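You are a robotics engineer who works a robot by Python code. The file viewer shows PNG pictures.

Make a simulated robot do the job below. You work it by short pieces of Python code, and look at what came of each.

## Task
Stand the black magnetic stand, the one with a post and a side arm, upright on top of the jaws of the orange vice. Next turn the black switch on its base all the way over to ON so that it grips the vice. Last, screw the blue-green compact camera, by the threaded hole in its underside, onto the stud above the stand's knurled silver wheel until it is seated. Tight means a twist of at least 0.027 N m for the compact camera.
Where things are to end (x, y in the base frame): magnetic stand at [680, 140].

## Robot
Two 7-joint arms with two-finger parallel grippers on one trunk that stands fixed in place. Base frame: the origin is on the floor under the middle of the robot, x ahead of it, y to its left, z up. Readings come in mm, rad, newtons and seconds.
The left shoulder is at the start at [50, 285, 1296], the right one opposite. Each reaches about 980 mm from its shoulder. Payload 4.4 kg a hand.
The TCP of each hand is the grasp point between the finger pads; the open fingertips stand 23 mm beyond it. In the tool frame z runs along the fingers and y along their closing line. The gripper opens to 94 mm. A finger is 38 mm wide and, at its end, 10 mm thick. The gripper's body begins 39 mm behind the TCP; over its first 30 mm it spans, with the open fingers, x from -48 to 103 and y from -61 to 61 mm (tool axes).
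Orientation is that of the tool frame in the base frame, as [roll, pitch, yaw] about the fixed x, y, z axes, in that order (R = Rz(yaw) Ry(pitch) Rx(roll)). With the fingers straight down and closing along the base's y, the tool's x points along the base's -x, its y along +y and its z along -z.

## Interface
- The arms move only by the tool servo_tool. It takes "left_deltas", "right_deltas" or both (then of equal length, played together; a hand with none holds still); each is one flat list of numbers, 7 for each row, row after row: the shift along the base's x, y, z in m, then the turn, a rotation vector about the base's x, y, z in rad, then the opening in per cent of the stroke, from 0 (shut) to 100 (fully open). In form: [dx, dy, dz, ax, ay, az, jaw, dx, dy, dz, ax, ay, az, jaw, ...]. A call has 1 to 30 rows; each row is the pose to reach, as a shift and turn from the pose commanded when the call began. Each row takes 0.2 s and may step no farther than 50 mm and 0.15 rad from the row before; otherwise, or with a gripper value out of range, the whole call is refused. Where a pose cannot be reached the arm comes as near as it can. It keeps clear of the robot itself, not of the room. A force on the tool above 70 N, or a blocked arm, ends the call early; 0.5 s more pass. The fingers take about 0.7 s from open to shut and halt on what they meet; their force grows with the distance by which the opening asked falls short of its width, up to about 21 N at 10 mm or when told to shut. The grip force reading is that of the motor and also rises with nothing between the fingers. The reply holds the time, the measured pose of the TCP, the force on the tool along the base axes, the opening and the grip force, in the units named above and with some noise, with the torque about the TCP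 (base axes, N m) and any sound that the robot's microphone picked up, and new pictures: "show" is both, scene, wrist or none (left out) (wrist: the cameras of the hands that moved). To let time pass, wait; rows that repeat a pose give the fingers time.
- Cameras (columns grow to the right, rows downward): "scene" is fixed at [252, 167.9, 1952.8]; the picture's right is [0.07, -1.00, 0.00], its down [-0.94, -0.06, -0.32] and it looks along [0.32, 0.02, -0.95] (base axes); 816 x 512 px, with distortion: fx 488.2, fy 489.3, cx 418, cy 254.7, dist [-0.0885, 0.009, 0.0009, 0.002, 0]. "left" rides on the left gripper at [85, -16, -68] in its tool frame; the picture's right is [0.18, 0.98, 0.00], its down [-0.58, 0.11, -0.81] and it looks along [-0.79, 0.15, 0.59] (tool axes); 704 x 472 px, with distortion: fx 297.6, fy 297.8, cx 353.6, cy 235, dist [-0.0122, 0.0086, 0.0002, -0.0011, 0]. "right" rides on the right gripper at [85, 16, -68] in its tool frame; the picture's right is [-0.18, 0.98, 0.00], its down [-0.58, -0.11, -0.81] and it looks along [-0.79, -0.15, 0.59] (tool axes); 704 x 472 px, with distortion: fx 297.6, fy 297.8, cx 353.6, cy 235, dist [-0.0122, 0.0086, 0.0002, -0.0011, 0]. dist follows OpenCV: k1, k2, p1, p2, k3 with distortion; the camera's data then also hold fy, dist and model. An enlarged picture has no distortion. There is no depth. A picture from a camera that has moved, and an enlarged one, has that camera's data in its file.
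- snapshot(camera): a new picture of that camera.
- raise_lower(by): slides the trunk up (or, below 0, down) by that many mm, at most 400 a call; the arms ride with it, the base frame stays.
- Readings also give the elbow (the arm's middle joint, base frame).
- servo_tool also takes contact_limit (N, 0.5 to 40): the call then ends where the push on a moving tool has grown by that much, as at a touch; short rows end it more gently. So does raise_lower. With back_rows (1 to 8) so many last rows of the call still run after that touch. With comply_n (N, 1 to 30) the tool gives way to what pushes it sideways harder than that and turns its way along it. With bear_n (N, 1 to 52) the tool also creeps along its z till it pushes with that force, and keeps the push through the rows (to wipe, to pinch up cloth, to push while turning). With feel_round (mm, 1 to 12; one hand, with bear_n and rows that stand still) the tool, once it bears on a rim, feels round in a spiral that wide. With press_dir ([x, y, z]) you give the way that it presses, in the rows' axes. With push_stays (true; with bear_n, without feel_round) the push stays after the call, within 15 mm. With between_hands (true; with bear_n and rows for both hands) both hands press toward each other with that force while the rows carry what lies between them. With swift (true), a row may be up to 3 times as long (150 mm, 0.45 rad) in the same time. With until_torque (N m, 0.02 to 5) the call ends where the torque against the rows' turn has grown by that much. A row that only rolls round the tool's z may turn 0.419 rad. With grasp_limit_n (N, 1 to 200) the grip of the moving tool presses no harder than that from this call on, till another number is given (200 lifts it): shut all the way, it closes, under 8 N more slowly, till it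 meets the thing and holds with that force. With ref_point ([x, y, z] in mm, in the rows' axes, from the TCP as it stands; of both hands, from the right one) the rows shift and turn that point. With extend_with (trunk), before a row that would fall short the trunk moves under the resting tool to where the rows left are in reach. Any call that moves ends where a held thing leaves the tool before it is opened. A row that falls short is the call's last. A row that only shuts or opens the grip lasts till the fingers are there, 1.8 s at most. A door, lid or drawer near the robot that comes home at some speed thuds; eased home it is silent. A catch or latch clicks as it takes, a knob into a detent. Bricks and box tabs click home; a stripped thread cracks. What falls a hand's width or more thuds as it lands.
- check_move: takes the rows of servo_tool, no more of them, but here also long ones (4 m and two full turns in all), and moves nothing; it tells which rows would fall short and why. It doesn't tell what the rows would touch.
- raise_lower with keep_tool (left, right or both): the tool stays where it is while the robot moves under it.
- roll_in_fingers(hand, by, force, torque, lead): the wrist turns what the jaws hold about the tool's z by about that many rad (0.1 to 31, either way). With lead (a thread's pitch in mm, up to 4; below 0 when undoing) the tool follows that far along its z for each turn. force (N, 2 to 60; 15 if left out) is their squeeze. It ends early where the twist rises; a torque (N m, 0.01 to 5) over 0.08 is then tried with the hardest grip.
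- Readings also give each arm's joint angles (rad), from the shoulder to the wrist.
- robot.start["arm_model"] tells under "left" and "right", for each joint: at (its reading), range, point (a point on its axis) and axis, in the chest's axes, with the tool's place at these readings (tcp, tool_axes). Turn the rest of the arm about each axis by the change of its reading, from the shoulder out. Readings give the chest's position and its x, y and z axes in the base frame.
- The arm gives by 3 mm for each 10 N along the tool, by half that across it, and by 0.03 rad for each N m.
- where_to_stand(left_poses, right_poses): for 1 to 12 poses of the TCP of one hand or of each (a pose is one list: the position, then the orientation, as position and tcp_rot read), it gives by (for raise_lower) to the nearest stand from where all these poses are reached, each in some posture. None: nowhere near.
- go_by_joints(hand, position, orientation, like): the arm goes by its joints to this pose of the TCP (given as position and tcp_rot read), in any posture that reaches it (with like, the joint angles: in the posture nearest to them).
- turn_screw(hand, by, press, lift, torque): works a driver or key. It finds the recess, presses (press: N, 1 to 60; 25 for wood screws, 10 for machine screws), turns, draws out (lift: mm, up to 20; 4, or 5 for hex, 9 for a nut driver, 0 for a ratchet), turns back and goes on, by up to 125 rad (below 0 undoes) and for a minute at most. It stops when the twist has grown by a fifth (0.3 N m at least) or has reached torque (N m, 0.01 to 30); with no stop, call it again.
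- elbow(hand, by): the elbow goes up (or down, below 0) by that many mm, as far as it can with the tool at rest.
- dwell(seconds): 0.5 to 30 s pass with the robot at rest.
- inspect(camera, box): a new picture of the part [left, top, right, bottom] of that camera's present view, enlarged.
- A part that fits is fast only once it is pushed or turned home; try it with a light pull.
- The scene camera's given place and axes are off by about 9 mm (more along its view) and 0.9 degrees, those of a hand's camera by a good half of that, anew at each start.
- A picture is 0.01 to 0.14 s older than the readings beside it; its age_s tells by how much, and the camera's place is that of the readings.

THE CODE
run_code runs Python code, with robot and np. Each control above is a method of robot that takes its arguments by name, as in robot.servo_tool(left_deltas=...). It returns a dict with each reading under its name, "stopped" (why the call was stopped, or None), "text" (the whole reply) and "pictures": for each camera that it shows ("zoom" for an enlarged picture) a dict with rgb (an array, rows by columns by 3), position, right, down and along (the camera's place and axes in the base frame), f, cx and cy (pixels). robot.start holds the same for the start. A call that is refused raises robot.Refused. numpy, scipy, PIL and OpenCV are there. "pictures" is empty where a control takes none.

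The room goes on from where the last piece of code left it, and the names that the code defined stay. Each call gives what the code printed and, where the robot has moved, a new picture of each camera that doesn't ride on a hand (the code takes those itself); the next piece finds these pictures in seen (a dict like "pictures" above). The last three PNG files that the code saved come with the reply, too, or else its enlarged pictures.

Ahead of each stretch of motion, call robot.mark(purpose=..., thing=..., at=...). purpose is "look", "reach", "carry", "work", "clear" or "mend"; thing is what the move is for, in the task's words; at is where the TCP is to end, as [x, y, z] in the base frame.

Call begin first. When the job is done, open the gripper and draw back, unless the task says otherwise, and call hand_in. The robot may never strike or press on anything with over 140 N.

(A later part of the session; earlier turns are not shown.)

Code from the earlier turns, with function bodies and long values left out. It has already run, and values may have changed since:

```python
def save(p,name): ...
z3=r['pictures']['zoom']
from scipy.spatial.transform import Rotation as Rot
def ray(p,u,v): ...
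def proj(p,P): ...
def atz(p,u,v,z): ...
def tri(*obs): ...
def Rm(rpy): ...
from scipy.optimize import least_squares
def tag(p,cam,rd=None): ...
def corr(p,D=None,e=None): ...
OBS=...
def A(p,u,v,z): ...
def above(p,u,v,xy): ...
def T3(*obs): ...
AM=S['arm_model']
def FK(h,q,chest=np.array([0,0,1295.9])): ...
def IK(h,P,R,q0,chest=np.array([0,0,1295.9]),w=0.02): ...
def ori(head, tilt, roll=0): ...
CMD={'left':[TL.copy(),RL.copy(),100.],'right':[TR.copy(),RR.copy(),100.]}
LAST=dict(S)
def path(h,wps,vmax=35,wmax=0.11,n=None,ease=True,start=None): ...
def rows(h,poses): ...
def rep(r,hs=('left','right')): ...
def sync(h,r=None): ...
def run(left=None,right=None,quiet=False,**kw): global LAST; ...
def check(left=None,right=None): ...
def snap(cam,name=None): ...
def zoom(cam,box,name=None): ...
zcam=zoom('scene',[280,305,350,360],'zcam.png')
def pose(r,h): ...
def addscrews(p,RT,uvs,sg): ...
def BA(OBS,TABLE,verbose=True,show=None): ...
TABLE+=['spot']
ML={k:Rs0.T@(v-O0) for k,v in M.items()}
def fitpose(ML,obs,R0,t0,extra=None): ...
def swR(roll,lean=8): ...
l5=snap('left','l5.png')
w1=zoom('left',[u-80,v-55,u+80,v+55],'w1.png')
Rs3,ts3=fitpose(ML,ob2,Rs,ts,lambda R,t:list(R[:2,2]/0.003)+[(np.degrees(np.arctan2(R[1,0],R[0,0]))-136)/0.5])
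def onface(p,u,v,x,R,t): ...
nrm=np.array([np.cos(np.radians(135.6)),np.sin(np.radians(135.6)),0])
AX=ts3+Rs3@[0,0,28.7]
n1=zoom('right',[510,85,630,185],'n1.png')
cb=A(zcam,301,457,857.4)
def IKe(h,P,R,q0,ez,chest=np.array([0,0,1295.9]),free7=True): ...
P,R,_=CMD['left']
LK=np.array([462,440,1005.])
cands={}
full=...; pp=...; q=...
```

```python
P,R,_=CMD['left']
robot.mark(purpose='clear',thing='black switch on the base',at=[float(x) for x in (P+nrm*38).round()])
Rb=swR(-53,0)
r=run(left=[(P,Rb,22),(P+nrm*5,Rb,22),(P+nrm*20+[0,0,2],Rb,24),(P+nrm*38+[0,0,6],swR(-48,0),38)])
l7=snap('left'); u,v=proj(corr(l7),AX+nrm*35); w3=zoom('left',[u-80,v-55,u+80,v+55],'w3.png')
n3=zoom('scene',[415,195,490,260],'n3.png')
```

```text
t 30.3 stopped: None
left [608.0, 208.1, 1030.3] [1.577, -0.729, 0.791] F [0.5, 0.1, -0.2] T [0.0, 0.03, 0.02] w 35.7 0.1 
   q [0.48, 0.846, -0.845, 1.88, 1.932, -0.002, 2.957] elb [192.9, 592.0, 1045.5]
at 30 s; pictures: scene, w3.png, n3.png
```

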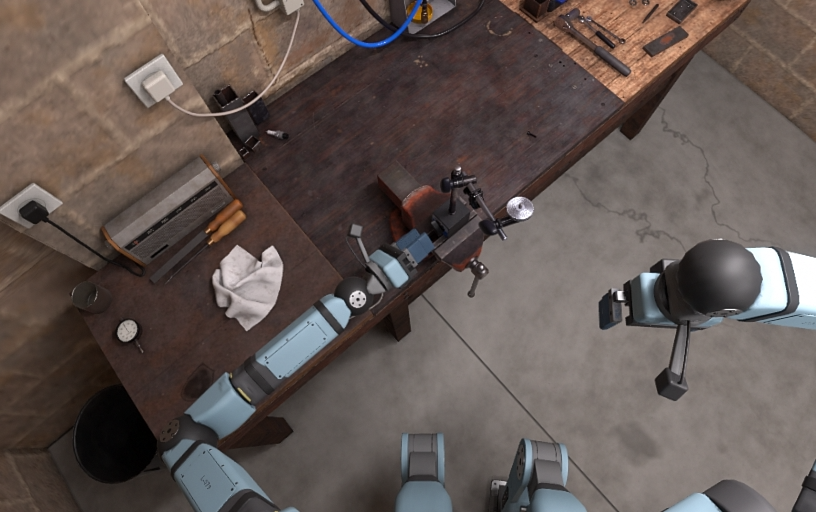

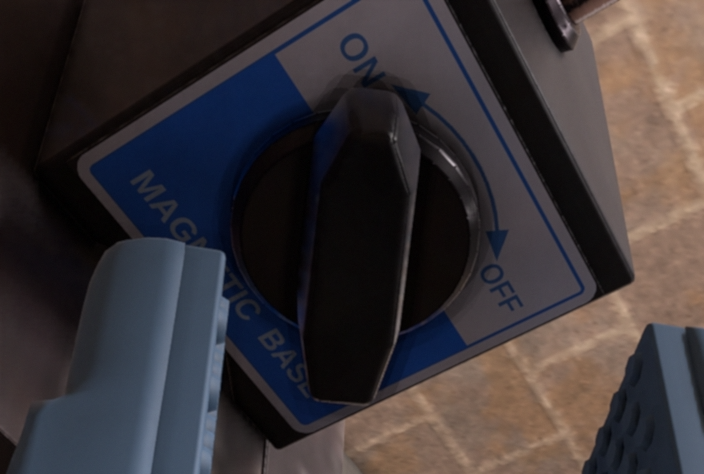

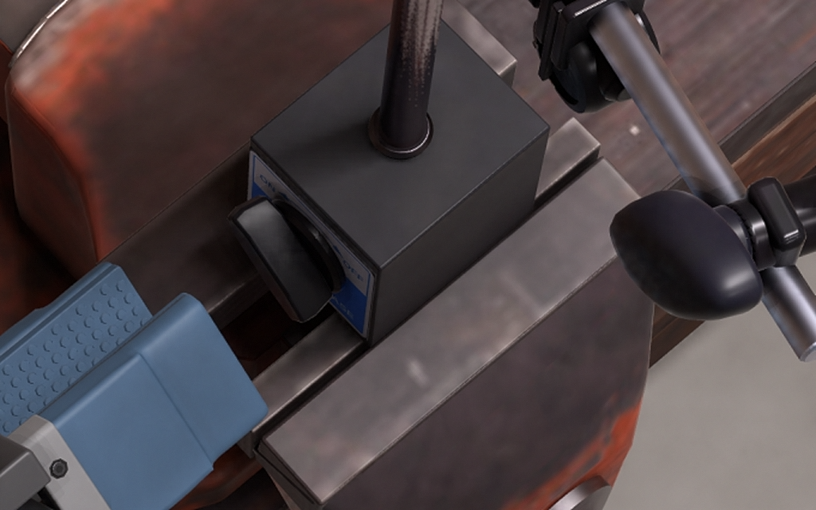

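```python
Rs5,ts5=fitpose(ML,[(w3,'bFL',35,172),(w3,'bFR',277,450),(w3,'tFR',635,280)],Rs3,ts3,lambda R,t:list(R[:2,2]/0.003)+[(np.degrees(np.arctan2(R[1,0],R[0,0]))-135.6)/0.5])
e=[onface(w3,*uv,43.3,Rs5,ts5) for uv in ((350,130),(390,135),(313,400),(372,405))]; d=(e[0]+e[1]-e[2]-e[3])/2; print('wing angle',np.degrees(np.arctan2(d[1],d[2])))
robot.mark(purpose='reach',thing='blue-green compact camera',at=[437,421,905])
pp=path('left',cands['b'][1:],vmax=34,wmax=0.125)
r=run(left=pp)
L8=dict(LAST)
l8=snap('left','l8.png'); u,v=proj(corr(l8),[437,421,890]); c1=zoom('left',[u-90,max(0,v-65),u+90,v+65],'c1.png')
```

```text
t [675.3 139.7 993.9] rpy [  0.   -0.  135.5] up [ 0.001 -0.     1.   ] sd [0.2 0.5 0.2] [0.2 0.1 0.4] res 0.6
wing angle -52.9840119526122
t 34.8 stopped: None
left [461.6, 440.2, 1004.5] [-3.14, -0.037, -0.975] F [-0.2, 0.0, 0.3] T [-0.02, 0.0, -0.01] w 75.7 0.0 
   q [0.836, 1.325, -1.084, 2.059, 1.323, -1.41, 2.873] elb [143.0, 689.8, 1221.3]
at 35 s; pictures: scene, l8.png, c1.png
```

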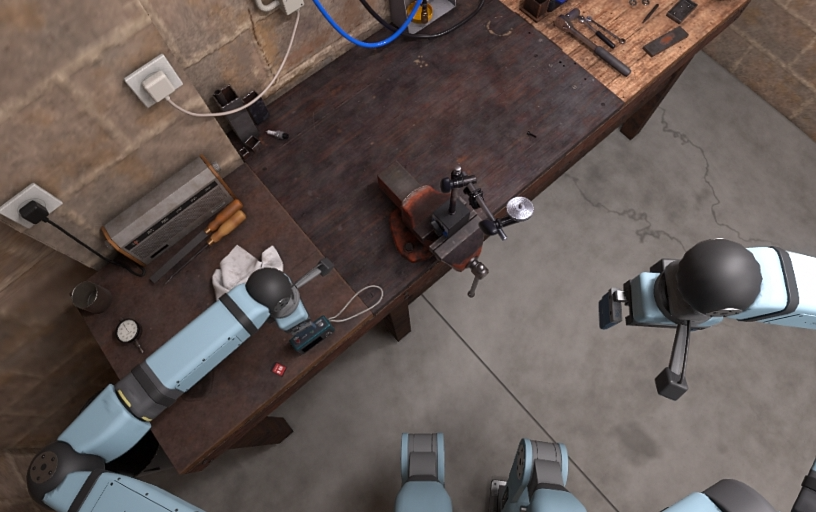

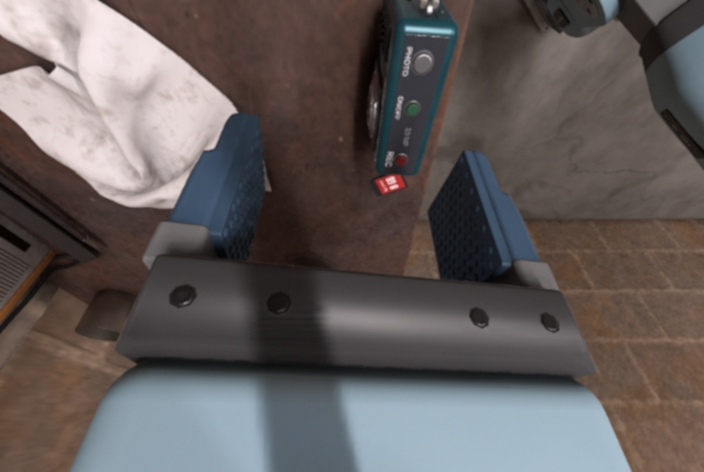

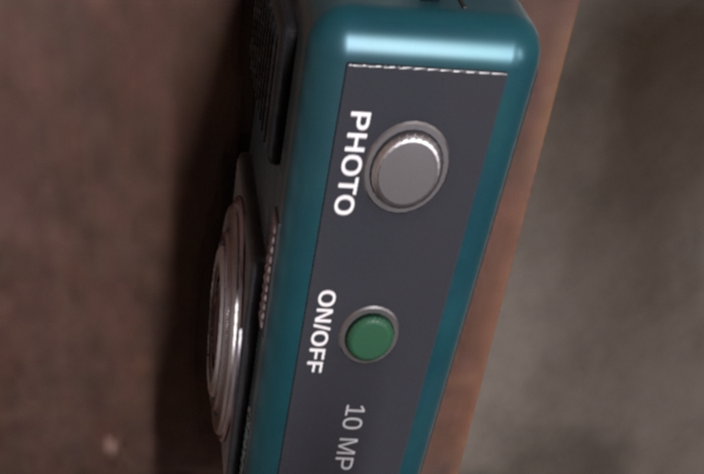

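```python
c2=zoom('left',[290,0,520,200],'c2.png')
c3=zoom('left',[340,90,460,200],'c3.png')
zcam=zoom('scene',[280,305,350,360],'zcam.png')
```

```text
at 35 s; pictures: c2.png, c3.png, zcam.png
```

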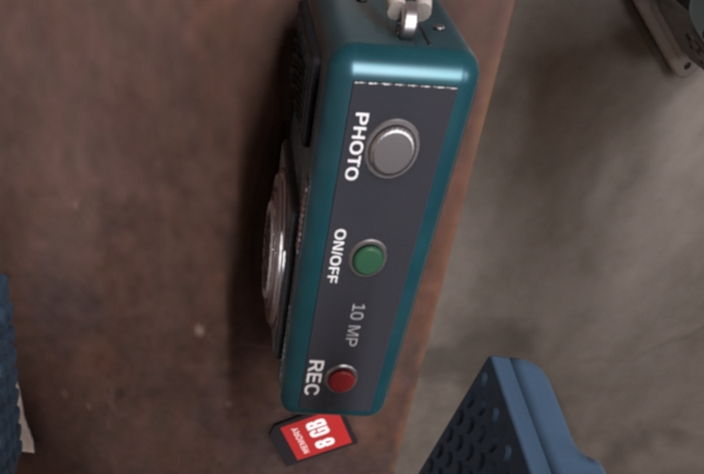

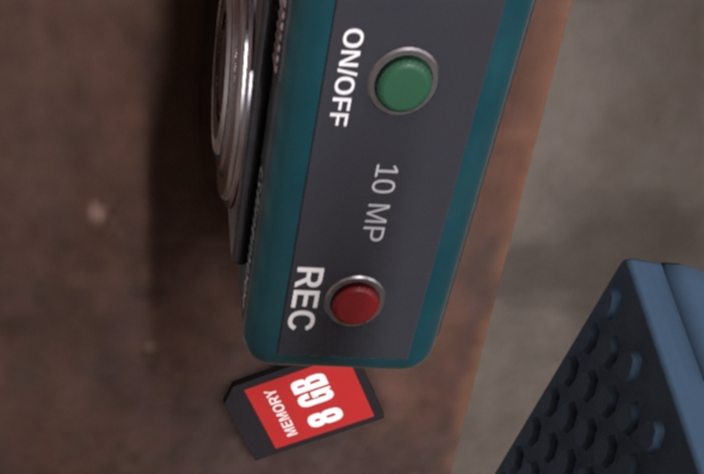

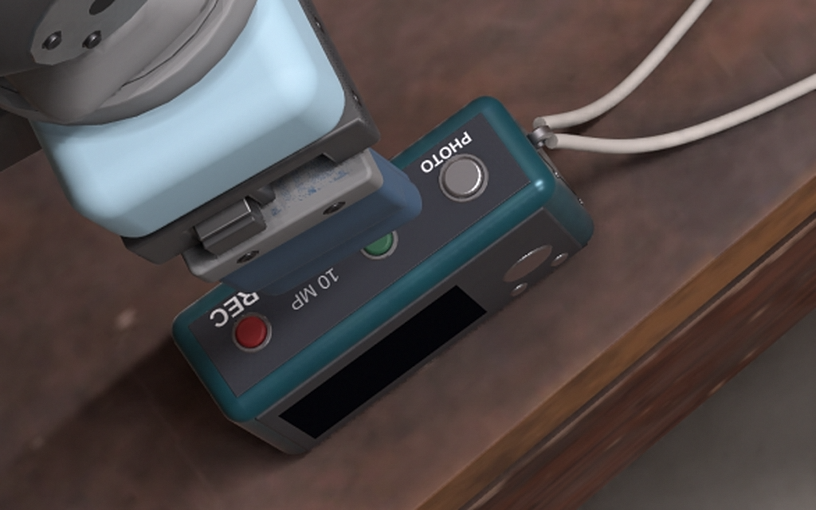

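```python
OBS.update({'cPF':[(c2,354,82),(zcam,481,111)],'cPB':[(c2,458,87),(zcam,532,181)],'cRF':[(c3,275,354),(zcam,187,337)],'cRB':[(c3,410,360),(zcam,237,399)],
'cph':[(c2,393,147),(zcam,464,178)],'crec':[(c3,355,299),(zcam,251,332)],
'sFL':[(w1,39,160),(n3,252,145),(w2a,66,150)] if 'w2a' in dir() else [(w1,39,160),(n3,252,145)],
'sFR':[(w3,635,280),(n3,381,270),(l5,385,24),(n1,272,278)],'sbR':[(w1,608,296),(n3,371,348),(w3,277,450),(n1,215,177)]})
DEL,PT,ZT=BA(OBS,TABLE,show=['cPF','cPB','cRF','cRB','cph','crec','sFL','sFR','sbR'])
CT=np.mean([PT[k] for k in ('cPF','cPB','cRF','cRB')],0); ax=PT['cPF']+PT['cPB']-PT['cRF']-PT['cRB']; ca=np.degrees(np.arctan2(ax[1],ax[0])); print(CT,ca)
Rc0=Rot.from_euler('z',ca,degrees=True).as_matrix()
def onpl(p,u,v,axn,val,R,t):
    o,d=ray(corr(p),u,v); o=R.T@(o-t); d=R.T@d; return (o+d*(val-o[axn])/d[axn]).round(1)
for k in ('cPF','cPB','cRF','cRB','cph','crec'): print(k,(Rc0.T@(PT[k]-CT)).round(1))
print('edges',[onpl(c2,*uv,2,-3,Rc0,CT) for uv in ((322,110),(470,110),(283,400),(383,400),(400,45),(330,415))])
for y in (14,16,18,20): print(y,'lens',[onpl(c2,*uv,1,y,Rc0,CT) for uv in ((281,172),(285,255),(272,335),(262,260))],'plate',[onpl(c2,*uv,1,y,Rc0,CT) for uv in ((284,140),(281,358))],'grip',[onpl(c2,*uv,1,y,Rc0,CT) for uv in ((318,58),(307,146))])
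print('lens from scene',[onpl(z3,*uv,1,18,Rc0,CT) for uv in ((280,259),(310,240))])
```

```text
D [[-1.6 -7.7  5.7]
 [-2.2  2.9 -0.2]
 [ 6.2 -5.  -5.8]] [[ 0.88 -0.57  0.09]
 [-0.5   0.17 -0.04]
 [ 0.39 -0.2   0.17]] [858.3  26.6 -47.6  21.4  38.9  18.9]
cPF [469.6 401.  922.4] [0.0, 0.1] [0.7 0.4 2. ]
cPB [454.1 387.2 921.5] [0.1, 0.4] [0.7 0.4 1.7]
cRF [413.2 463.7 918.5] [0.5, 1.2] [0.9 0.7 1.4]
cRB [399.2 448.1 921.6] [0.0, 0.0] [0.9 0.6 1.2]
cph [453.8 402.7 921.2] [0.2, 0.4] [0.7 0.4 1.8]
crec [414.6 447.  921.4] [0.1, 0.3] [0.9 0.6 1.3]
sFL [ 670.2  178.5 1049.7] [0.3, 0.8] [1.1 0.4 0.6]
sFR [ 637.   143.2 1048.7] [0.6, 1.0, 1.1, 1.1] [0.4 0.6 0.4]
sbR [636.7 143.9 995.3] [0.6, 1.3, 0.9, 2.0] [0.5 0.5 0.4]
[0.3, 0.2, 0.4, 0.1, 0.5, 0.5, 0.3, 0.3, 0.5, 0.6, 0.6, 0.8, 0.7, 0.4, 0.4, 0.2, 0.6, 0.5, 1.1, 0.5, 0.6, 1.1, 1.1]
[434.017 424.985 921.011] -47.994757904105384
cPF [41.7 10.4  1.4]
cPB [ 41.5 -10.4   0.5]
cRF [-42.7  10.4  -2.5]
cRB [-40.5 -10.4   0.6]
cph [29.8 -0.2  0.1]
crec [-29.3   0.3   0.3]
edges [array([35. , 15.2, -3. ]), array([ 36.4, -15.2,  -3. ]), array([-40.5,  15. ,  -3. ]), array([-39.2, -14. ,  -3. ]), array([46.8,  1.9, -3. ]), array([-45.5,   0.5,  -3. ])]
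14 lens [array([-14.6,  14. , -89.5]), array([-21.9,  14. , -49.5]), array([-58.6,  14. , -60.9]), array([ -71.5,   14. , -135.1])] plate [array([ -5. ,  14. , -90.4]), array([-43.9,  14. , -27.5])] grip [array([ 36.1,  14. , -29.8]), array([ 17.5,  14. , -29.6])]
16 lens [array([ -5.7,  16. , -68.8]), array([-12.4,  16. , -32.1]), array([-46. ,  16. , -42.6]), array([ -57.9,   16. , -110.6])] plate [array([  3.1,  16. , -69.7]), array([-32.6,  16. , -12. ])] grip [array([ 40.7,  16. , -14.1]), array([ 23.7,  16. , -13.9])]
18 lens [array([  3.1,  18. , -48.1]), array([ -3. ,  18. , -14.8]), array([-33.5,  18. , -24.3]), array([-44.2,  18. , -86.1])] plate [array([ 11.1,  18. , -48.9]), array([-21.3,  18. ,   3.5])] grip [array([45.3, 18. ,  1.5]), array([29.9, 18. ,  1.8])]
20 lens [array([ 12. ,  20. , -27.5]), array([ 6.5, 20. ,  2.5]), array([-21.,  20.,  -6.]), array([-30.6,  20. , -61.6])] plate [array([ 19.2,  20. , -28.2]), array([-10.,  20.,  19.])] grip [array([49.9, 20. , 17.2]), array([36. , 20. , 17.4])]
lens from scene [array([-16.9,  18. ,  -6.1]), array([  0.3,  18. , -10.4])]
at 35 s; pictures: none, as the robot has not moved
```

```python
sync('left')
Rg=ori(-48,90)
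GC=CT+Rc0@[-2,0,0]
pp=path('left',[(np.r_[GC[:2],956],Rg,55)],vmax=16)
r=run(left=pp)
L9=dict(LAST)
l9=snap('left','l9.png'); c4=zoom('left',[240,10,470,230],'c4.png'); c5=zoom('left',[290,70,400,170],'c5.png')
```

```text
t 36.7 stopped: None
left [434.2, 427.3, 956.4] [-3.139, 0.001, -0.841] F [0.0, 0.2, -0.2] T [-0.03, -0.01, 0.02] w 51.5 0.1 
   q [0.328, 1.194, -0.623, 2.093, 1.126, -1.527, 3.009] elb [118.4, 667.1, 1143.3]
at 37 s; pictures: scene, l9.png, c4.png, c5.png
```

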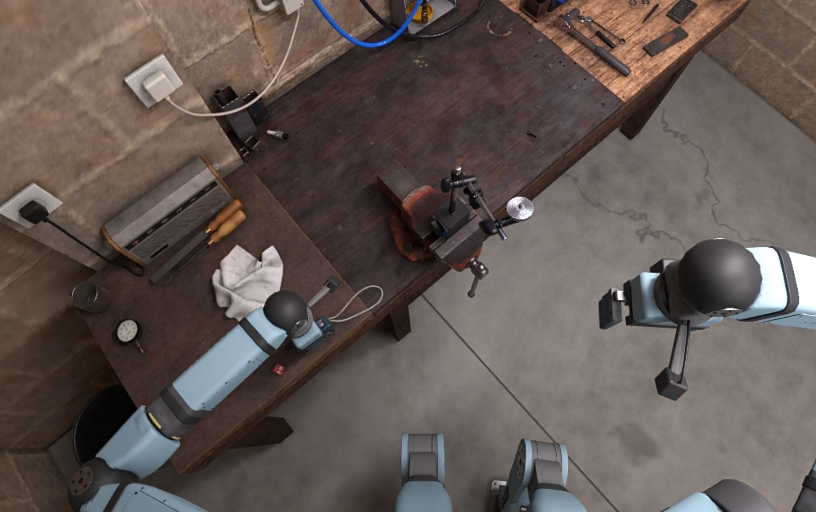

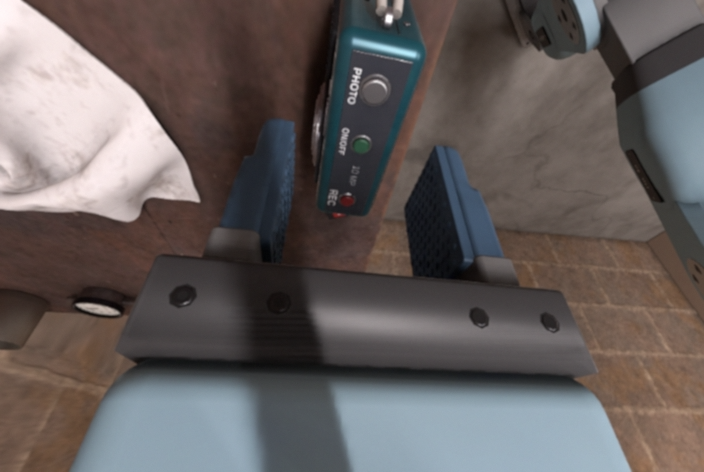

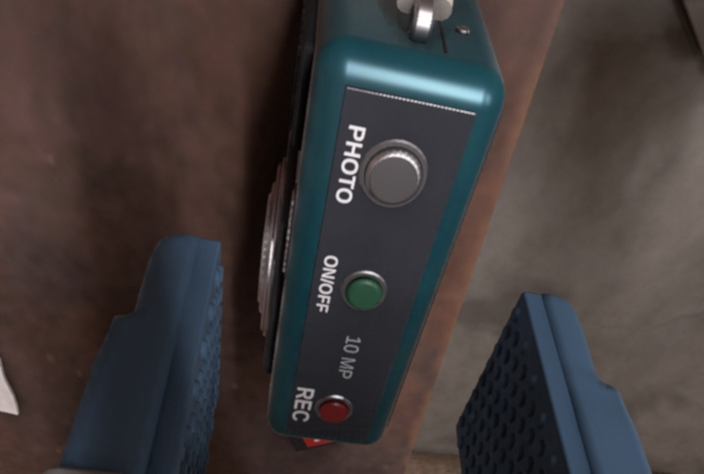

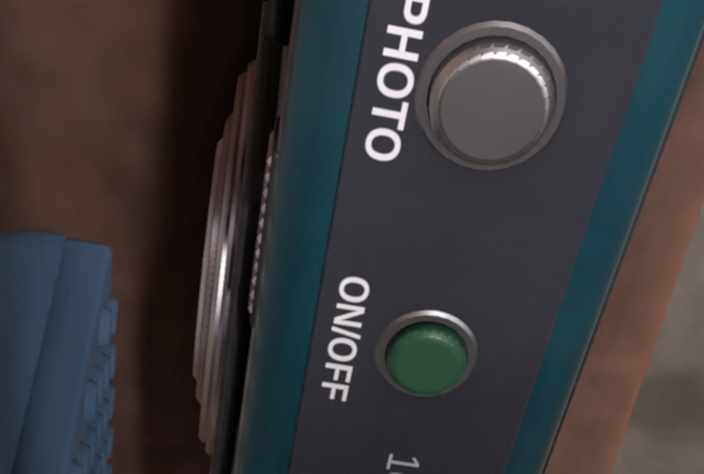

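```python
OBS['cPF']+=[(c4,346,87)];OBS['cPB']+=[(c4,476,113)];OBS['cRF']+=[(c4,289,434)];OBS['cRB']+=[(c4,367,443)];OBS['cph']+=[(c5,492,95)];OBS['crec']+=[(c4,335,406)]
OBS['con']=[(c5,427,353),(c3,404,80),(z3,334,257)]
DEL,PT,ZT=BA(OBS,TABLE,show=['cPF','cPB','cRF','cRB','cph','crec','con'])
CT=np.mean([PT[k] for k in ('cPF','cPB','cRF','cRB')],0); ax=PT['cPF']+PT['cPB']-PT['cRF']-PT['cRB']; ca=np.degrees(np.arctan2(ax[1],ax[0])); print(CT,ca)
Rc0=Rot.from_euler('z',ca,degrees=True).as_matrix()
CL={k:Rc0.T@(PT[k]-CT) for k in ('cPF','cPB','cRF','cRB','cph','crec','con')}; print(CL)
L=[]
for p,u,v,sg in ((c4,285,158,1),(c4,264,338,-1),(c2,281,172,1),(c2,272,335,-1)):
    o,d=ray(corr(p),u,v); o=Rc0.T@(o-CT); d=Rc0.T@d; n=np.array([-d[2],d[0]]); n/=np.linalg.norm(n); L.append((n,n@o[[0,2]],sg,o,d))
Aa=np.array([[*n,sg] for n,_,sg,_,_ in L]); b=np.array([x[1] for x in L]); s=np.linalg.lstsq(Aa,b,rcond=None); print('lens x,z,r',s[0],s[1])
for n,_,sg,o,d in L:
    q=s[0][:2]+sg*s[0][2]*n; t=(q-o[[0,2]])@d[[0,2]]/(d[[0,2]]@d[[0,2]]); print((o+t*d).round(1))
R,T=pose(LAST,'left'); print('top centre in tool',R.T@(CT-T))
print('flash',[onpl(c5,*uv,1,15.3,Rc0,CT) for uv in ((277,120),(251,322))],T3((c5,277,120),(c1,276,210)),T3((c5,251,322),(c1,260,335)))
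```

```text
D [[-0.4 -6.9  8.4]
 [-2.   1.9  1. ]
 [ 6.3 -5.8 -4.7]] [[ 0.95 -0.65  0.28]
 [-0.66  0.06  0.09]
 [ 0.38 -0.2   0.29]] [859.2  26.2 -46.3  21.3  38.9  19.1]
cPF [470.7 400.9 926.4] [0.4, 0.7, 0.5] [0.6 0.4 1.6]
cPB [455.4 388.  924.6] [1.2, 1.6, 1.6] [0.7 0.4 1.5]
cRF [414.9 462.7 921.1] [0.9, 0.5, 1.1] [0.7 0.6 1.1]
cRB [400.9 448.  923. ] [1.0, 0.3, 1.1] [0.8 0.6 0.9]
cph [455.5 403.  924.7] [1.5, 0.9, 0.9] [0.7 0.4 1.5]
crec [416.  446.7 922.5] [0.8, 1.0, 0.8] [0.8 0.6 1.1]
con [439.6 420.6 924.1] [0.8, 1.0, 0.5] [0.7 0.5 1.3]
[0.7, 0.4, 0.7, 0.3, 0.4, 0.5, 0.3, 0.0, 1.0, 1.2, 1.0, 1.4, 1.3, 0.7, 0.7, 0.5, 0.5, 0.2, 0.5, 0.3, 0.5, 1.0, 1.4]
[435.475 424.908 923.78 ] -47.82573819538124
{'cPF': array([41.42 , 10.023,  2.572]), 'cPB': array([ 40.748, -10.023,   0.858]), 'cRF': array([-41.884,  10.126,  -2.7  ]), 'cRB': array([-40.285, -10.126,  -0.73 ]), 'cph': array([29.62 ,  0.121,  0.936]), 'crec': array([-29.192,   0.228,  -1.265]), 'con': array([5.993, 0.202, 0.343])}
lens x,z,r [-18.187 -41.851  21.767] [0.048]
[  0.9  18.  -51.9]
[-34.3  18.7 -27.3]
[  1.9  17.  -50.5]
[-36.2  17.  -29.4]
top centre in tool [ 2.665  0.729 32.616]
flash [array([ 17.6,  15.3, -11.9]), array([-17.1,  15.3, -31.3])] (array([459.9, 420.7, 915.4]), [0.1, 0.1]) (array([448.1, 434.2, 917.7]), [0.1, 0.1])
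at 37 s; pictures: none, as the robot has not moved
```

```python
W={k:atz(corr(zcam),*uv,921) for k,uv in dict(cPF=(481,111),cPB=(532,181),cRF=(187,337),cRB=(237,399),cph=(464,178),crec=(251,332),con=(378,240)).items()}
CT=np.mean([W[k] for k in ('cPF','cPB','cRF','cRB')],0); ax=W['cPF']+W['cPB']-W['cRF']-W['cRB']; ca=np.degrees(np.arctan2(ax[1],ax[0])); Rc0=Rot.from_euler('z',ca,degrees=True).as_matrix()
CL={k:Rc0.T@(v-CT) for k,v in W.items()}; print(CT,ca,CL)
lev=lambda R,t:list(R[:2,2]/0.004)
o4=[(c4,'cPF',346,87),(c4,'cPB',476,113),(c4,'cRF',289,434),(c4,'cRB',367,443),(c5,'cph',492,95),(c4,'crec',335,406),(c5,'con',427,353)]
o2=[(c2,'cPF',354,82),(c2,'cPB',458,87),(c3,'cRF',275,354),(c3,'cRB',410,360),(c2,'cph',393,147),(c3,'crec',355,299),(c3,'con',404,80)]
Ra,ta=fitpose(CL,o4,Rc0,CT,lev); Rb,tb=fitpose(CL,o2,Rc0,CT,lev)
for p,k,u,v in o4: print(k,onpl(p,u,v,2,0,Ra,ta),end=' ')
L=[]
for p,u,v,sg,R_,t_ in ((c4,285,158,1,Ra,ta),(c4,264,338,-1,Ra,ta),(c2,281,172,1,Rb,tb),(c2,272,335,-1,Rb,tb)):
    o,d=ray(corr(p),u,v); o=R_.T@(o-t_); d=R_.T@d; n=np.array([-d[2],d[0]]); n/=np.linalg.norm(n); L.append((n,n@o[[0,2]],sg,o,d))
Aa=np.array([[*n,sg] for n,_,sg,_,_ in L]); b=np.array([x[1] for x in L]); s=np.linalg.lstsq(Aa,b,rcond=None); print('\nlens x,z,r',s[0],s[1])
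for z0 in (-30,-33,-36): print(z0,np.linalg.lstsq(Aa[:,[0,2]],b-Aa[:,1]*z0,rcond=None)[:2])
print('top centre in tool',R.T@(ta-T))
```

```text
[435.784 425.087 921.   ] -47.54843189598054 {'cPF': array([41.471, 10.566,  0.   ]), 'cPB': array([ 41.284, -10.566,   0.   ]), 'cRF': array([-41.931,   9.558,   0.   ]), 'cRB': array([-40.825,  -9.558,   0.   ]), 'cph': array([29.275, -0.021,  0.   ]), 'crec': array([-29.72 ,   1.245,   0.   ]), 'con': array([5.321, 0.528, 0.   ])}
t [433.  426.5 919.3] rpy [ -0.    0.2 -47.8] up [ 0.002 -0.002  1.   ] sd [0.2 0.2 0.4] [0.2 0.2 0.2] res 3.1
t [433.2 425.3 919.5] rpy [ -0.1  -0.  -48.2] up [0.001 0.002 1.   ] sd [0.3 0.1 0.5] [0.2 0.2 0.2] res 7.3
cPF [41.2 10.4  0. ] cPB [ 41.1 -10.4   0. ] cRF [-41.7  10.6  -0. ] cRB [-41.8  -9.8   0. ] cph [29.5  0.1  0. ] crec [-29.3   0.7   0. ] con [5.2 0.3 0. ] 
lens x,z,r [-20.732 -45.256  22.794] [0.017]
-30 (array([-11.282,  20.802]), array([3.485]))
-33 (array([-13.14 ,  21.193]), array([2.255]))
-36 (array([-14.998,  21.585]), array([1.294]))
top centre in tool [-0.193  1.528 37.136]
at 37 s; pictures: none, as the robot has not moved
```

```python
sync('left'); R,T=pose(LAST,'left')
Rg=ori(-47.9,90); P=np.array([433.1,426.3,932.9])
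r=run(left=[(T+(P-T)*k,Rg,j) for k,j in ((0.3,52),(0.7,48),(1,45),(1,0),(1,0),(1,0))])
LG=dict(LAST)
c6=zoom('left',[240,20,470,250],'c6.png')
```

```text
t 38.8 stopped: None
left [431.8, 423.6, 932.7] [3.138, 0.002, -0.835] F [0.0, 0.1, 0.7] T [0.06, 0.06, 0.0] w 33.2 21.3 
   q [0.302, 1.175, -0.641, 2.065, 1.093, -1.492, 3.005] elb [117.2, 669.4, 1133.6]
at 39 s; pictures: scene, c6.png
```

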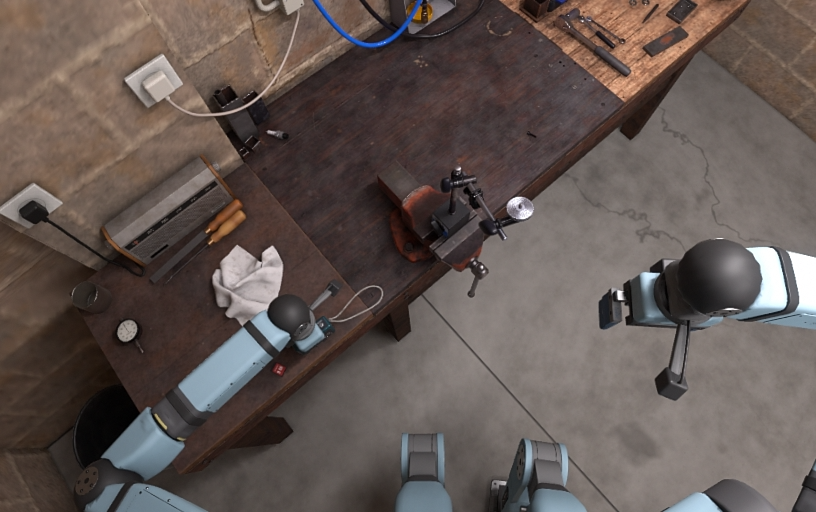

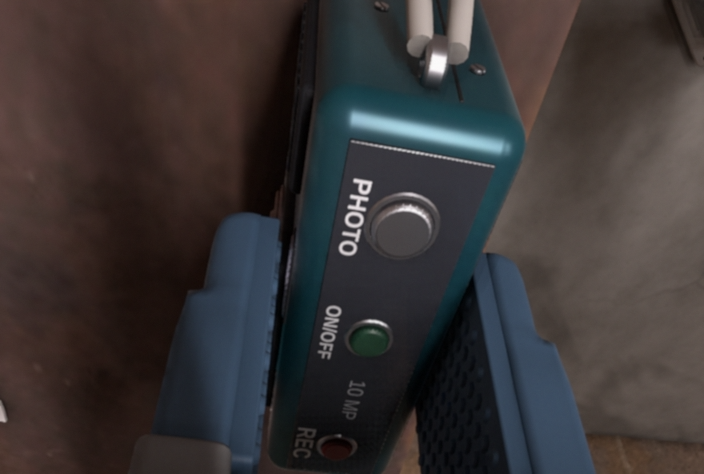

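```python
CL={'cPF':np.array([41.3,10.4,0]),'cPB':np.array([41.3,-10.4,0]),'cRF':np.array([-41.5,10.4,0]),'cRB':np.array([-41.5,-10.4,0]),'cph':np.array([29.4,0.1,0.3]),'crec':np.array([-29.4,0.5,0.3]),'con':np.array([5.2,0.3,0.3])}
Ra,ta=fitpose(CL,o4,Rc0,CT,lev); Rb,tb=fitpose(CL,o2,Rc0,CT,lev)
for x in (46,47): print('screwB',onpl(c4,463,30,0,x,Ra,ta),onpl(c2,439,28,0,x,Rb,tb),'seam',onpl(c4,444,52,0,x,Ra,ta),onpl(c2,428,44,0,x,Rb,tb))
CL['scB']=onpl(c4,463,30,0,46.3,Ra,ta); CL['seam']=onpl(c4,444,52,0,46.3,Ra,ta)
c7=zoom('left',[260,0,460,130],'c7.png')
o6=[(c6,'cPF',351,140),(c6,'cPB',494,165),(c6,'cph',404,226),(c6,'con',369,339),(c6,'crec',336,447),(c6,'scB',478,69),(c6,'seam',461,99)]
Rc,tc=fitpose(CL,o6,Ra,ta)
R,T=pose(LG,'left'); print('in tool',R.T@(tc-T),Rot.from_matrix(R.T@Rc@np.diag([1,-1,-1])).as_rotvec(degrees=True))
c8=zoom('scene',[290,305,350,360],'c8.png')
```

```text
t [433.1 426.6 919. ] rpy [  0.    0.2 -48.1] up [ 0.002 -0.002  1.   ] sd [0.2 0.2 0.4] [0.2 0.2 0.2] res 1.5
t [433.3 425.4 919.4] rpy [ -0.    0.  -48.3] up [0. 0. 1.] sd [0.3 0.1 0.5] [0.2 0.2 0.2] res 2.7
screwB [ 46.   -8.6 -17.8] [ 46.   -8.4 -17.4] seam [46.  -4.3 -6.9] [46.  -4.2 -7. ]
screwB [ 47.   -7.9 -14.6] [ 47.   -7.3 -13.6] seam [47.  -3.7 -4. ] [47.  -3.2 -3.4]
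t [431.1 424.7 919.7] rpy [  0.7   0.5 -47.7] up [-0.004 -0.015  1.   ] sd [0.2 0.1 0.4] [0.5 0.6 0.2] res 1.7
in tool [-1.249 -0.296 13.025] [ 0.949 -0.373 -0.102]
at 39 s; pictures: c7.png, c8.png
```

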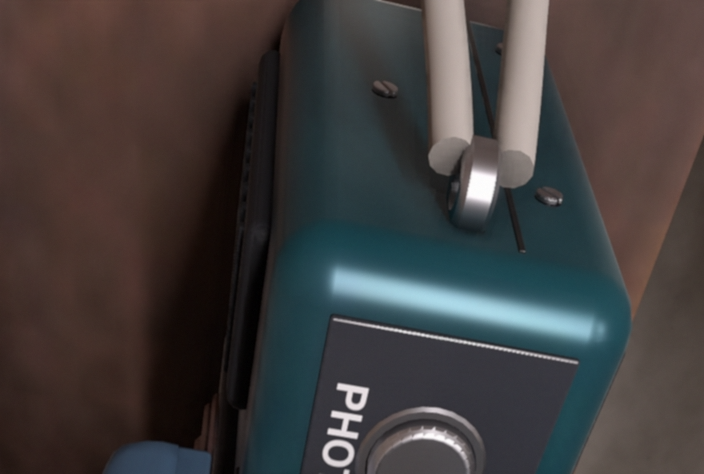

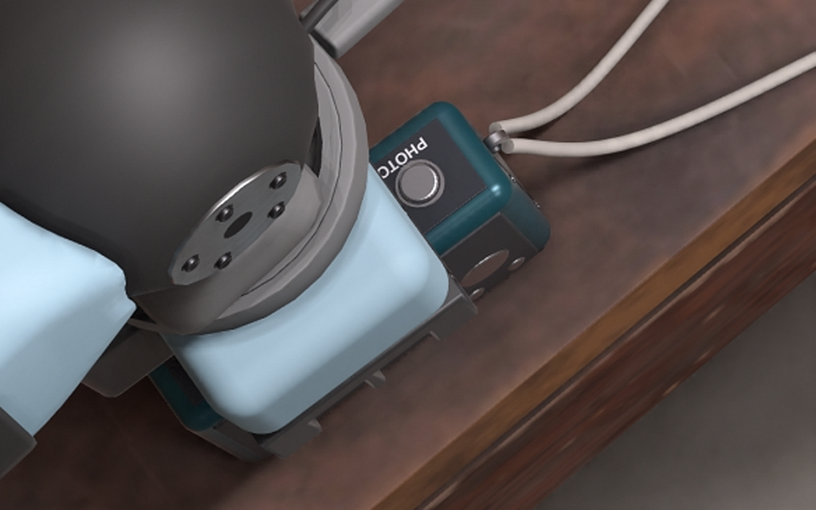

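```python
robot.mark(purpose='carry',thing='blue-green compact camera',at=[610,37,1320])
sync('left'); P,R,_=CMD['left']
pp=path('left',[(P+[1,-2,35],ori(-48.5,90)),([455,370,1090],ori(-56,90)),([490,280,1240],ori(-66,90))],vmax=34)
check(left=pp)
r=run(left=pp)
l10=snap('left','l10.png'); r2=snap('right','r2.png')
```

```text
left hand would fall short: row 8, 9, 10, 11, 12 (row 8: joint 6, 7 at its end (1 is at the shoulder); short by 33.0 mm and 0.017 rad; another posture of the arm reaches the last pose; with extend_with the robot looks for a place from which the rows are in reach)
t 40.9 stopped: None
left [463.7, 355.7, 1120.0] [3.14, 0.0, -1.018] F [-0.2, 0.0, -3.0] T [-0.04, 0.02, 0.0] w 33.1 21.0 
   q [0.681, 0.963, -0.527, 2.166, 1.3, -2.019, 3.011] elb [220.3, 623.0, 1113.7]
at 42 s; pictures: scene, l10.png, r2.png
```

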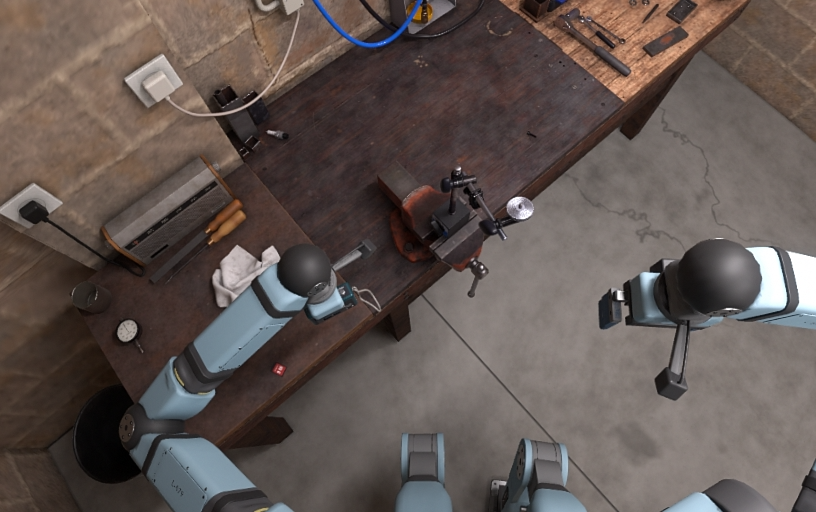

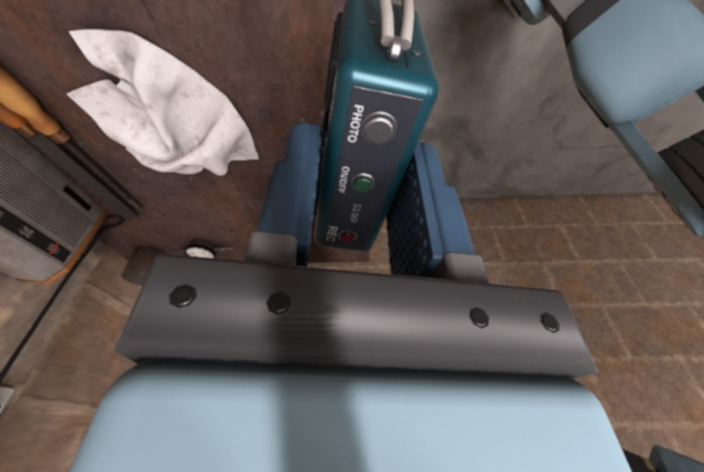

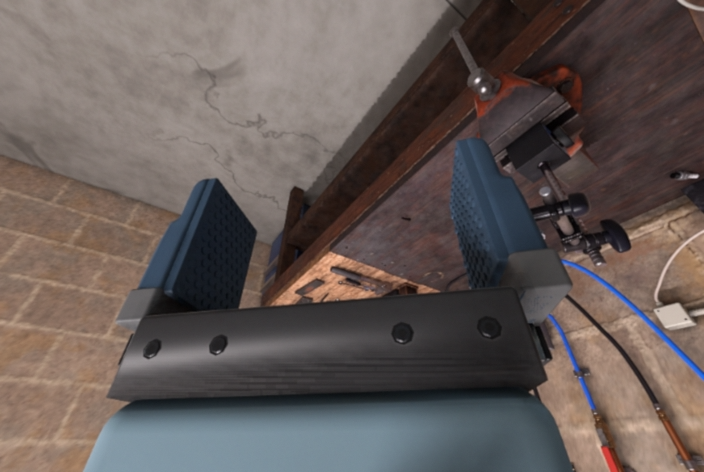

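```python
print(r['text'][-700:])
zz=zoom('scene',[290,230,410,330],'zz.png')
zs3=zoom('scene',[470,180,545,245],'zs3.png')
print(Rs5@ML['stud']+ts5, Rs3@ML['stud']+ts3)
```

```text
elbow: [220.3, 623.0, 1113.7]
left hand out of reach, approached as far as the arm can: row 8 (row 8: joint 6, 7 at its end (1 is at the shoulder); short by 33.0 mm and 0.035 rad)
right_position: [417.9, -111.1, 1336.9]
right_tcp_rot: [3.141, 0.0, 3.141]
right_ft_force: [0.1, 0.3, -0.4]
right_wrist_torque: [0.0, -0.02, 0.01]
right_grip_width: 94.2
right_grip_force: 0.0
right_joint angles: [1.71, 0.541, -1.166, 2.066, -1.22, 1.922, -1.529]
right_elbow: [415.8, -487.6, 1357.9]
left joints allow a turn about the tool's z of: [5.934, 0.0]
trunk travel left (down, up): [-375.0, 189.0]
chest position: [-0.5, 0.6, 1295.1]
chest axes: [[1.0, -0.0001, 0.0], [0.0001, 1.0, -0.0004], [0.0, 0.0004, 1.0]]
[ 609.346   35.834 1240.434] [ 609.92    36.105 1240.799]
at 43 s; pictures: zz.png, zs3.png
```

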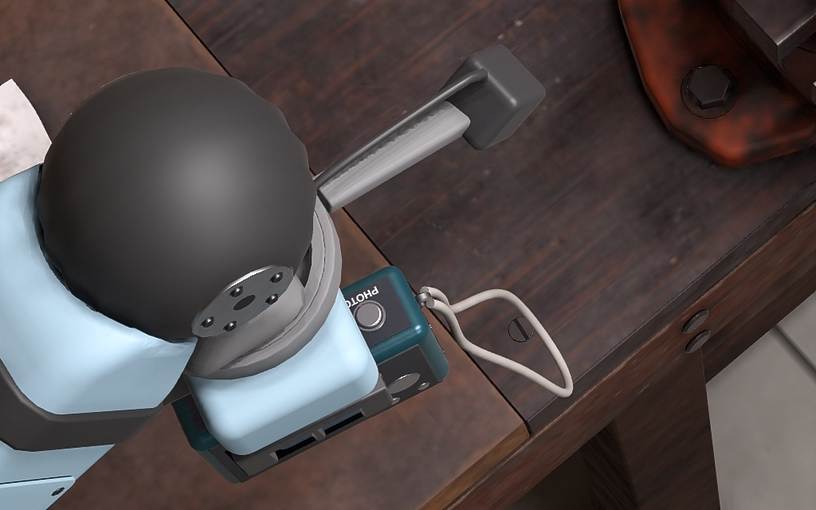

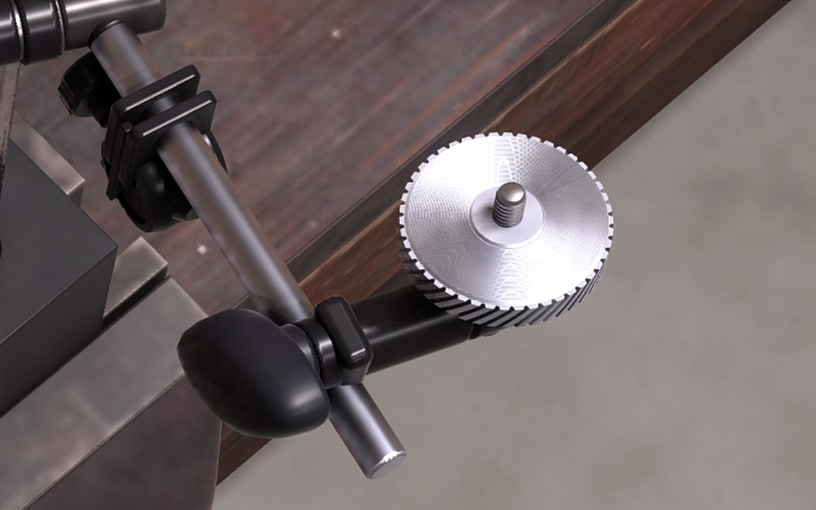

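```python
sync('left'); sync('right')
STUD=np.array([609.6,36.0,1240.6])
print('scene stud',atz(corr(zs3),511,193,1240))
HOV=np.array([609.6,36,1392.])
wl=[([478,335,1175],ori(-74,90)),([520,240,1330],ori(-84,90)),([575,115,1405],ori(-84,90)),(HOV,ori(-82,90))]
ppl=path('left',wl,vmax=36)
hR=36; Rr=ori(hR,35,180); PR=np.r_[STUD[:2]-140*np.array([np.cos(np.radians(hR)),np.sin(np.radians(hR))]),1263]
ppr=path('right',[(PR,Rr,100)],n=len(ppl))
print(len(ppl),PR)
q=np.array(LAST['left_joint angles'])
for P_,R_,j in ppl:
    q,e=IK('left',P_,R_,q); print(P_.round(0),q.round(2),round(e,3),FK('left',q)[2][3].round(0))
check(left=ppl,right=ppr)
```

```text
scene stud [ 608.05    36.316 1240.   ]
16 [ 496.338  -46.29  1263.   ]
[ 466.  353. 1129.] [ 0.73  0.98 -0.57  2.16  1.33 -2.01  2.98] 0.0 [ 225.  628. 1126.]
[ 471.  346. 1148.] [ 0.83  0.98 -0.63  2.15  1.38 -2.01  2.91] 0.0 [ 240.  628. 1144.]
[ 477.  337. 1171.] [ 0.95  0.98 -0.71  2.13  1.44 -2.01  2.84] 0.0 [ 257.  627. 1166.]
[ 483.  325. 1197.] [ 1.08  0.97 -0.8   2.11  1.51 -2.01  2.81] 0.0 [ 276.  624. 1191.]
[ 491.  310. 1228.] [ 1.23  0.95 -0.9   2.08  1.58 -2.01  2.8 ] 0.0 [ 297.  617. 1221.]
[ 498.  292. 1260.] [ 1.37  0.91 -0.98  2.03  1.65 -2.01  2.81] 0.0 [ 318.  606. 1252.]
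[ 507.  272. 1292.] [ 1.49  0.86 -1.05  1.98  1.71 -2.01  2.83] 0.0 [ 337.  592. 1282.]
[ 516.  250. 1319.] [ 1.58  0.8  -1.11  1.92  1.75 -2.01  2.84] 0.0 [ 355.  574. 1309.]
[ 525.  228. 1342.] [ 1.65  0.74 -1.15  1.86  1.78 -2.01  2.86] 0.0 [ 371.  554. 1331.]
[ 537.  201. 1365.] [ 1.72  0.67 -1.18  1.79  1.81 -2.01  2.86] 0.0 [ 387.  530. 1353.]
[ 550.  172. 1385.] [ 1.77  0.59 -1.21  1.7   1.82 -2.01  2.87] 0.0 [ 402.  502. 1374.]
[ 563.  142. 1400.] [ 1.8   0.5  -1.23  1.62  1.82 -2.01  2.87] 0.0 [ 415.  471. 1389.]
[ 576.  112. 1405.] [ 1.81  0.43 -1.24  1.54  1.8  -2.    2.88] 0.0 [ 427.  442. 1396.]
[ 590.   80. 1403.] [ 1.82  0.35 -1.26  1.46  1.78 -1.98  2.88] 0.0 [ 437.  412. 1401.]
[ 603.   51. 1397.] [ 1.82  0.28 -1.28  1.39  1.76 -1.97  2.88] 0.0 [ 445.  384. 1402.]
[ 610.   36. 1392.] [ 1.82  0.25 -1.29  1.35  1.74 -1.95  2.88] 0.0 [ 448.  369. 1402.]
every row is in reach
at 43 s; pictures: scene
```

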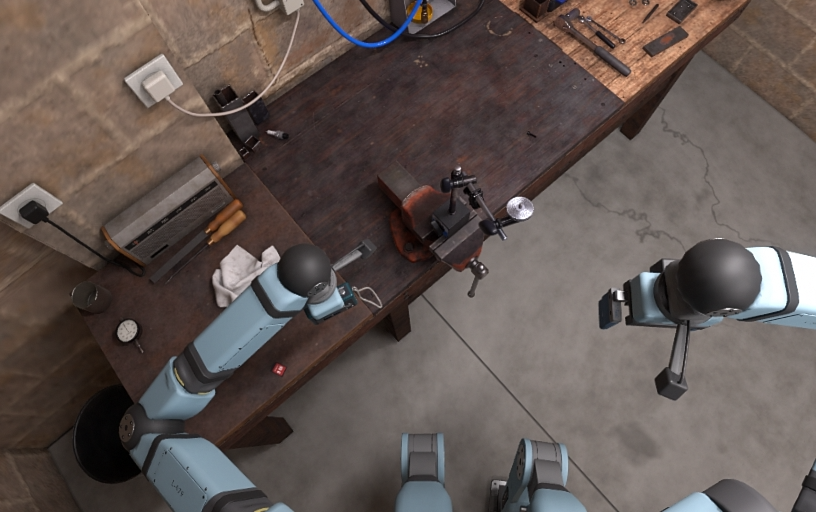

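```python
def ok(left=None,right=None):
    a={}
    if left is not None: a['left_deltas']=rows('left',left)
    if right is not None: a['right_deltas']=rows('right',right)
    t=robot.check_move(**a)['text']; good='every row is in reach' in t
    if not good: print(t)
    return good
ppr=path('right',[(PR,Rr,100)],wmax=0.125)
assert ok(right=ppr)
robot.mark(purpose='look',thing='stud and the threaded hole in the compact camera',at=[float(x) for x in PR.round()])
r=run(right=ppr)
wl=[([478,335,1175],ori(-74,90)),([508,222,1320],ori(-84,90)),([536,98,1385],ori(-84,90)),([572,48,1392],ori(-83,90)),(HOV,ori(-82,90))]
ppl=path('left',wl,vmax=32)
assert ok(left=ppl)
robot.mark(purpose='carry',thing='blue-green compact camera',at=[610,36,1315])
r=run(left=ppl)
H1=dict(LAST)
r3=snap('right','r3.png'); l11=snap('left','l11.png')
```

```text
t 45.4 stopped: None
right [496.8, -46.6, 1263.5] [3.138, 0.958, -2.514] F [-0.2, 0.2, 0.3] T [0.0, -0.02, -0.03] w 94.2 0.0 
   q [1.583, 0.646, -1.4, 2.279, -2.283, 1.206, -2.023] elb [394.6, -518.8, 1300.2]
t 49.4 stopped: None
left [608.5, 36.8, 1392.3] [-3.139, -0.006, -1.438] F [-0.8, 0.4, -2.5] T [-0.02, -0.01, 0.01] w 33.1 20.9 
   q [2.08, 0.271, -1.684, 1.354, 2.044, -1.696, 2.791] elb [406.2, 380.0, 1492.5]
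at 49 s; pictures: scene, r3.png, l11.png
```

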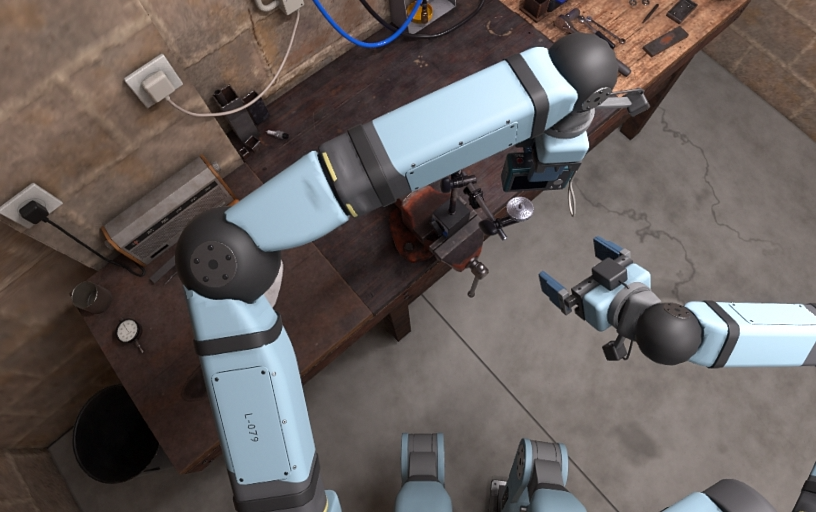

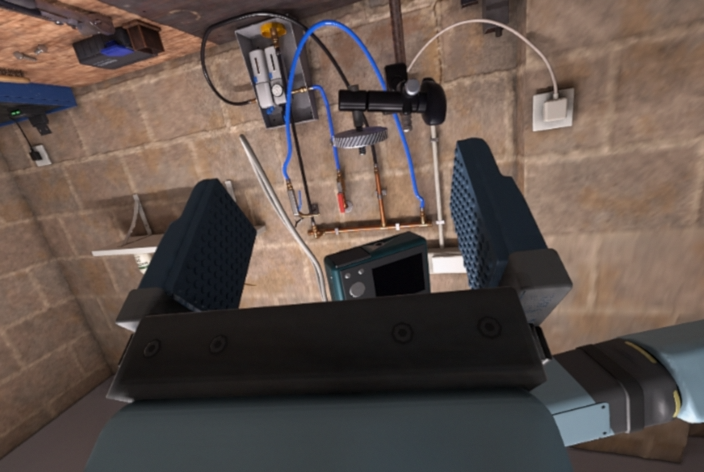

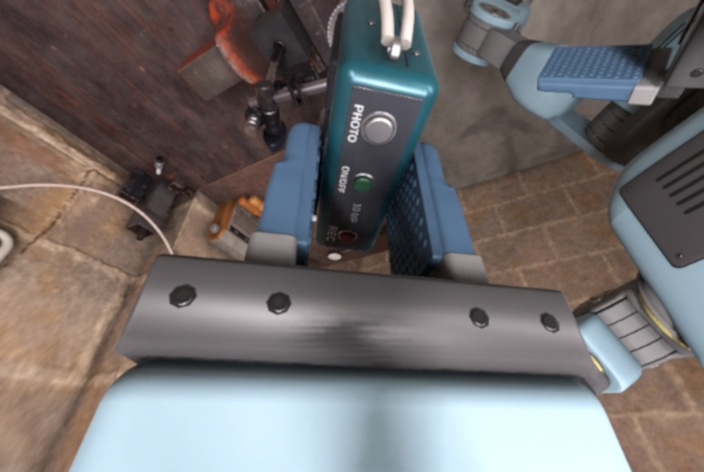

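```python
h1=zoom('right',[318,220,438,300],'h1.png')
h2=zoom('right',[305,85,425,165],'h2.png')
h3=zoom('scene',[480,135,600,230],'h3.png')
```

```text
at 49 s; pictures: h1.png, h2.png, h3.png
```

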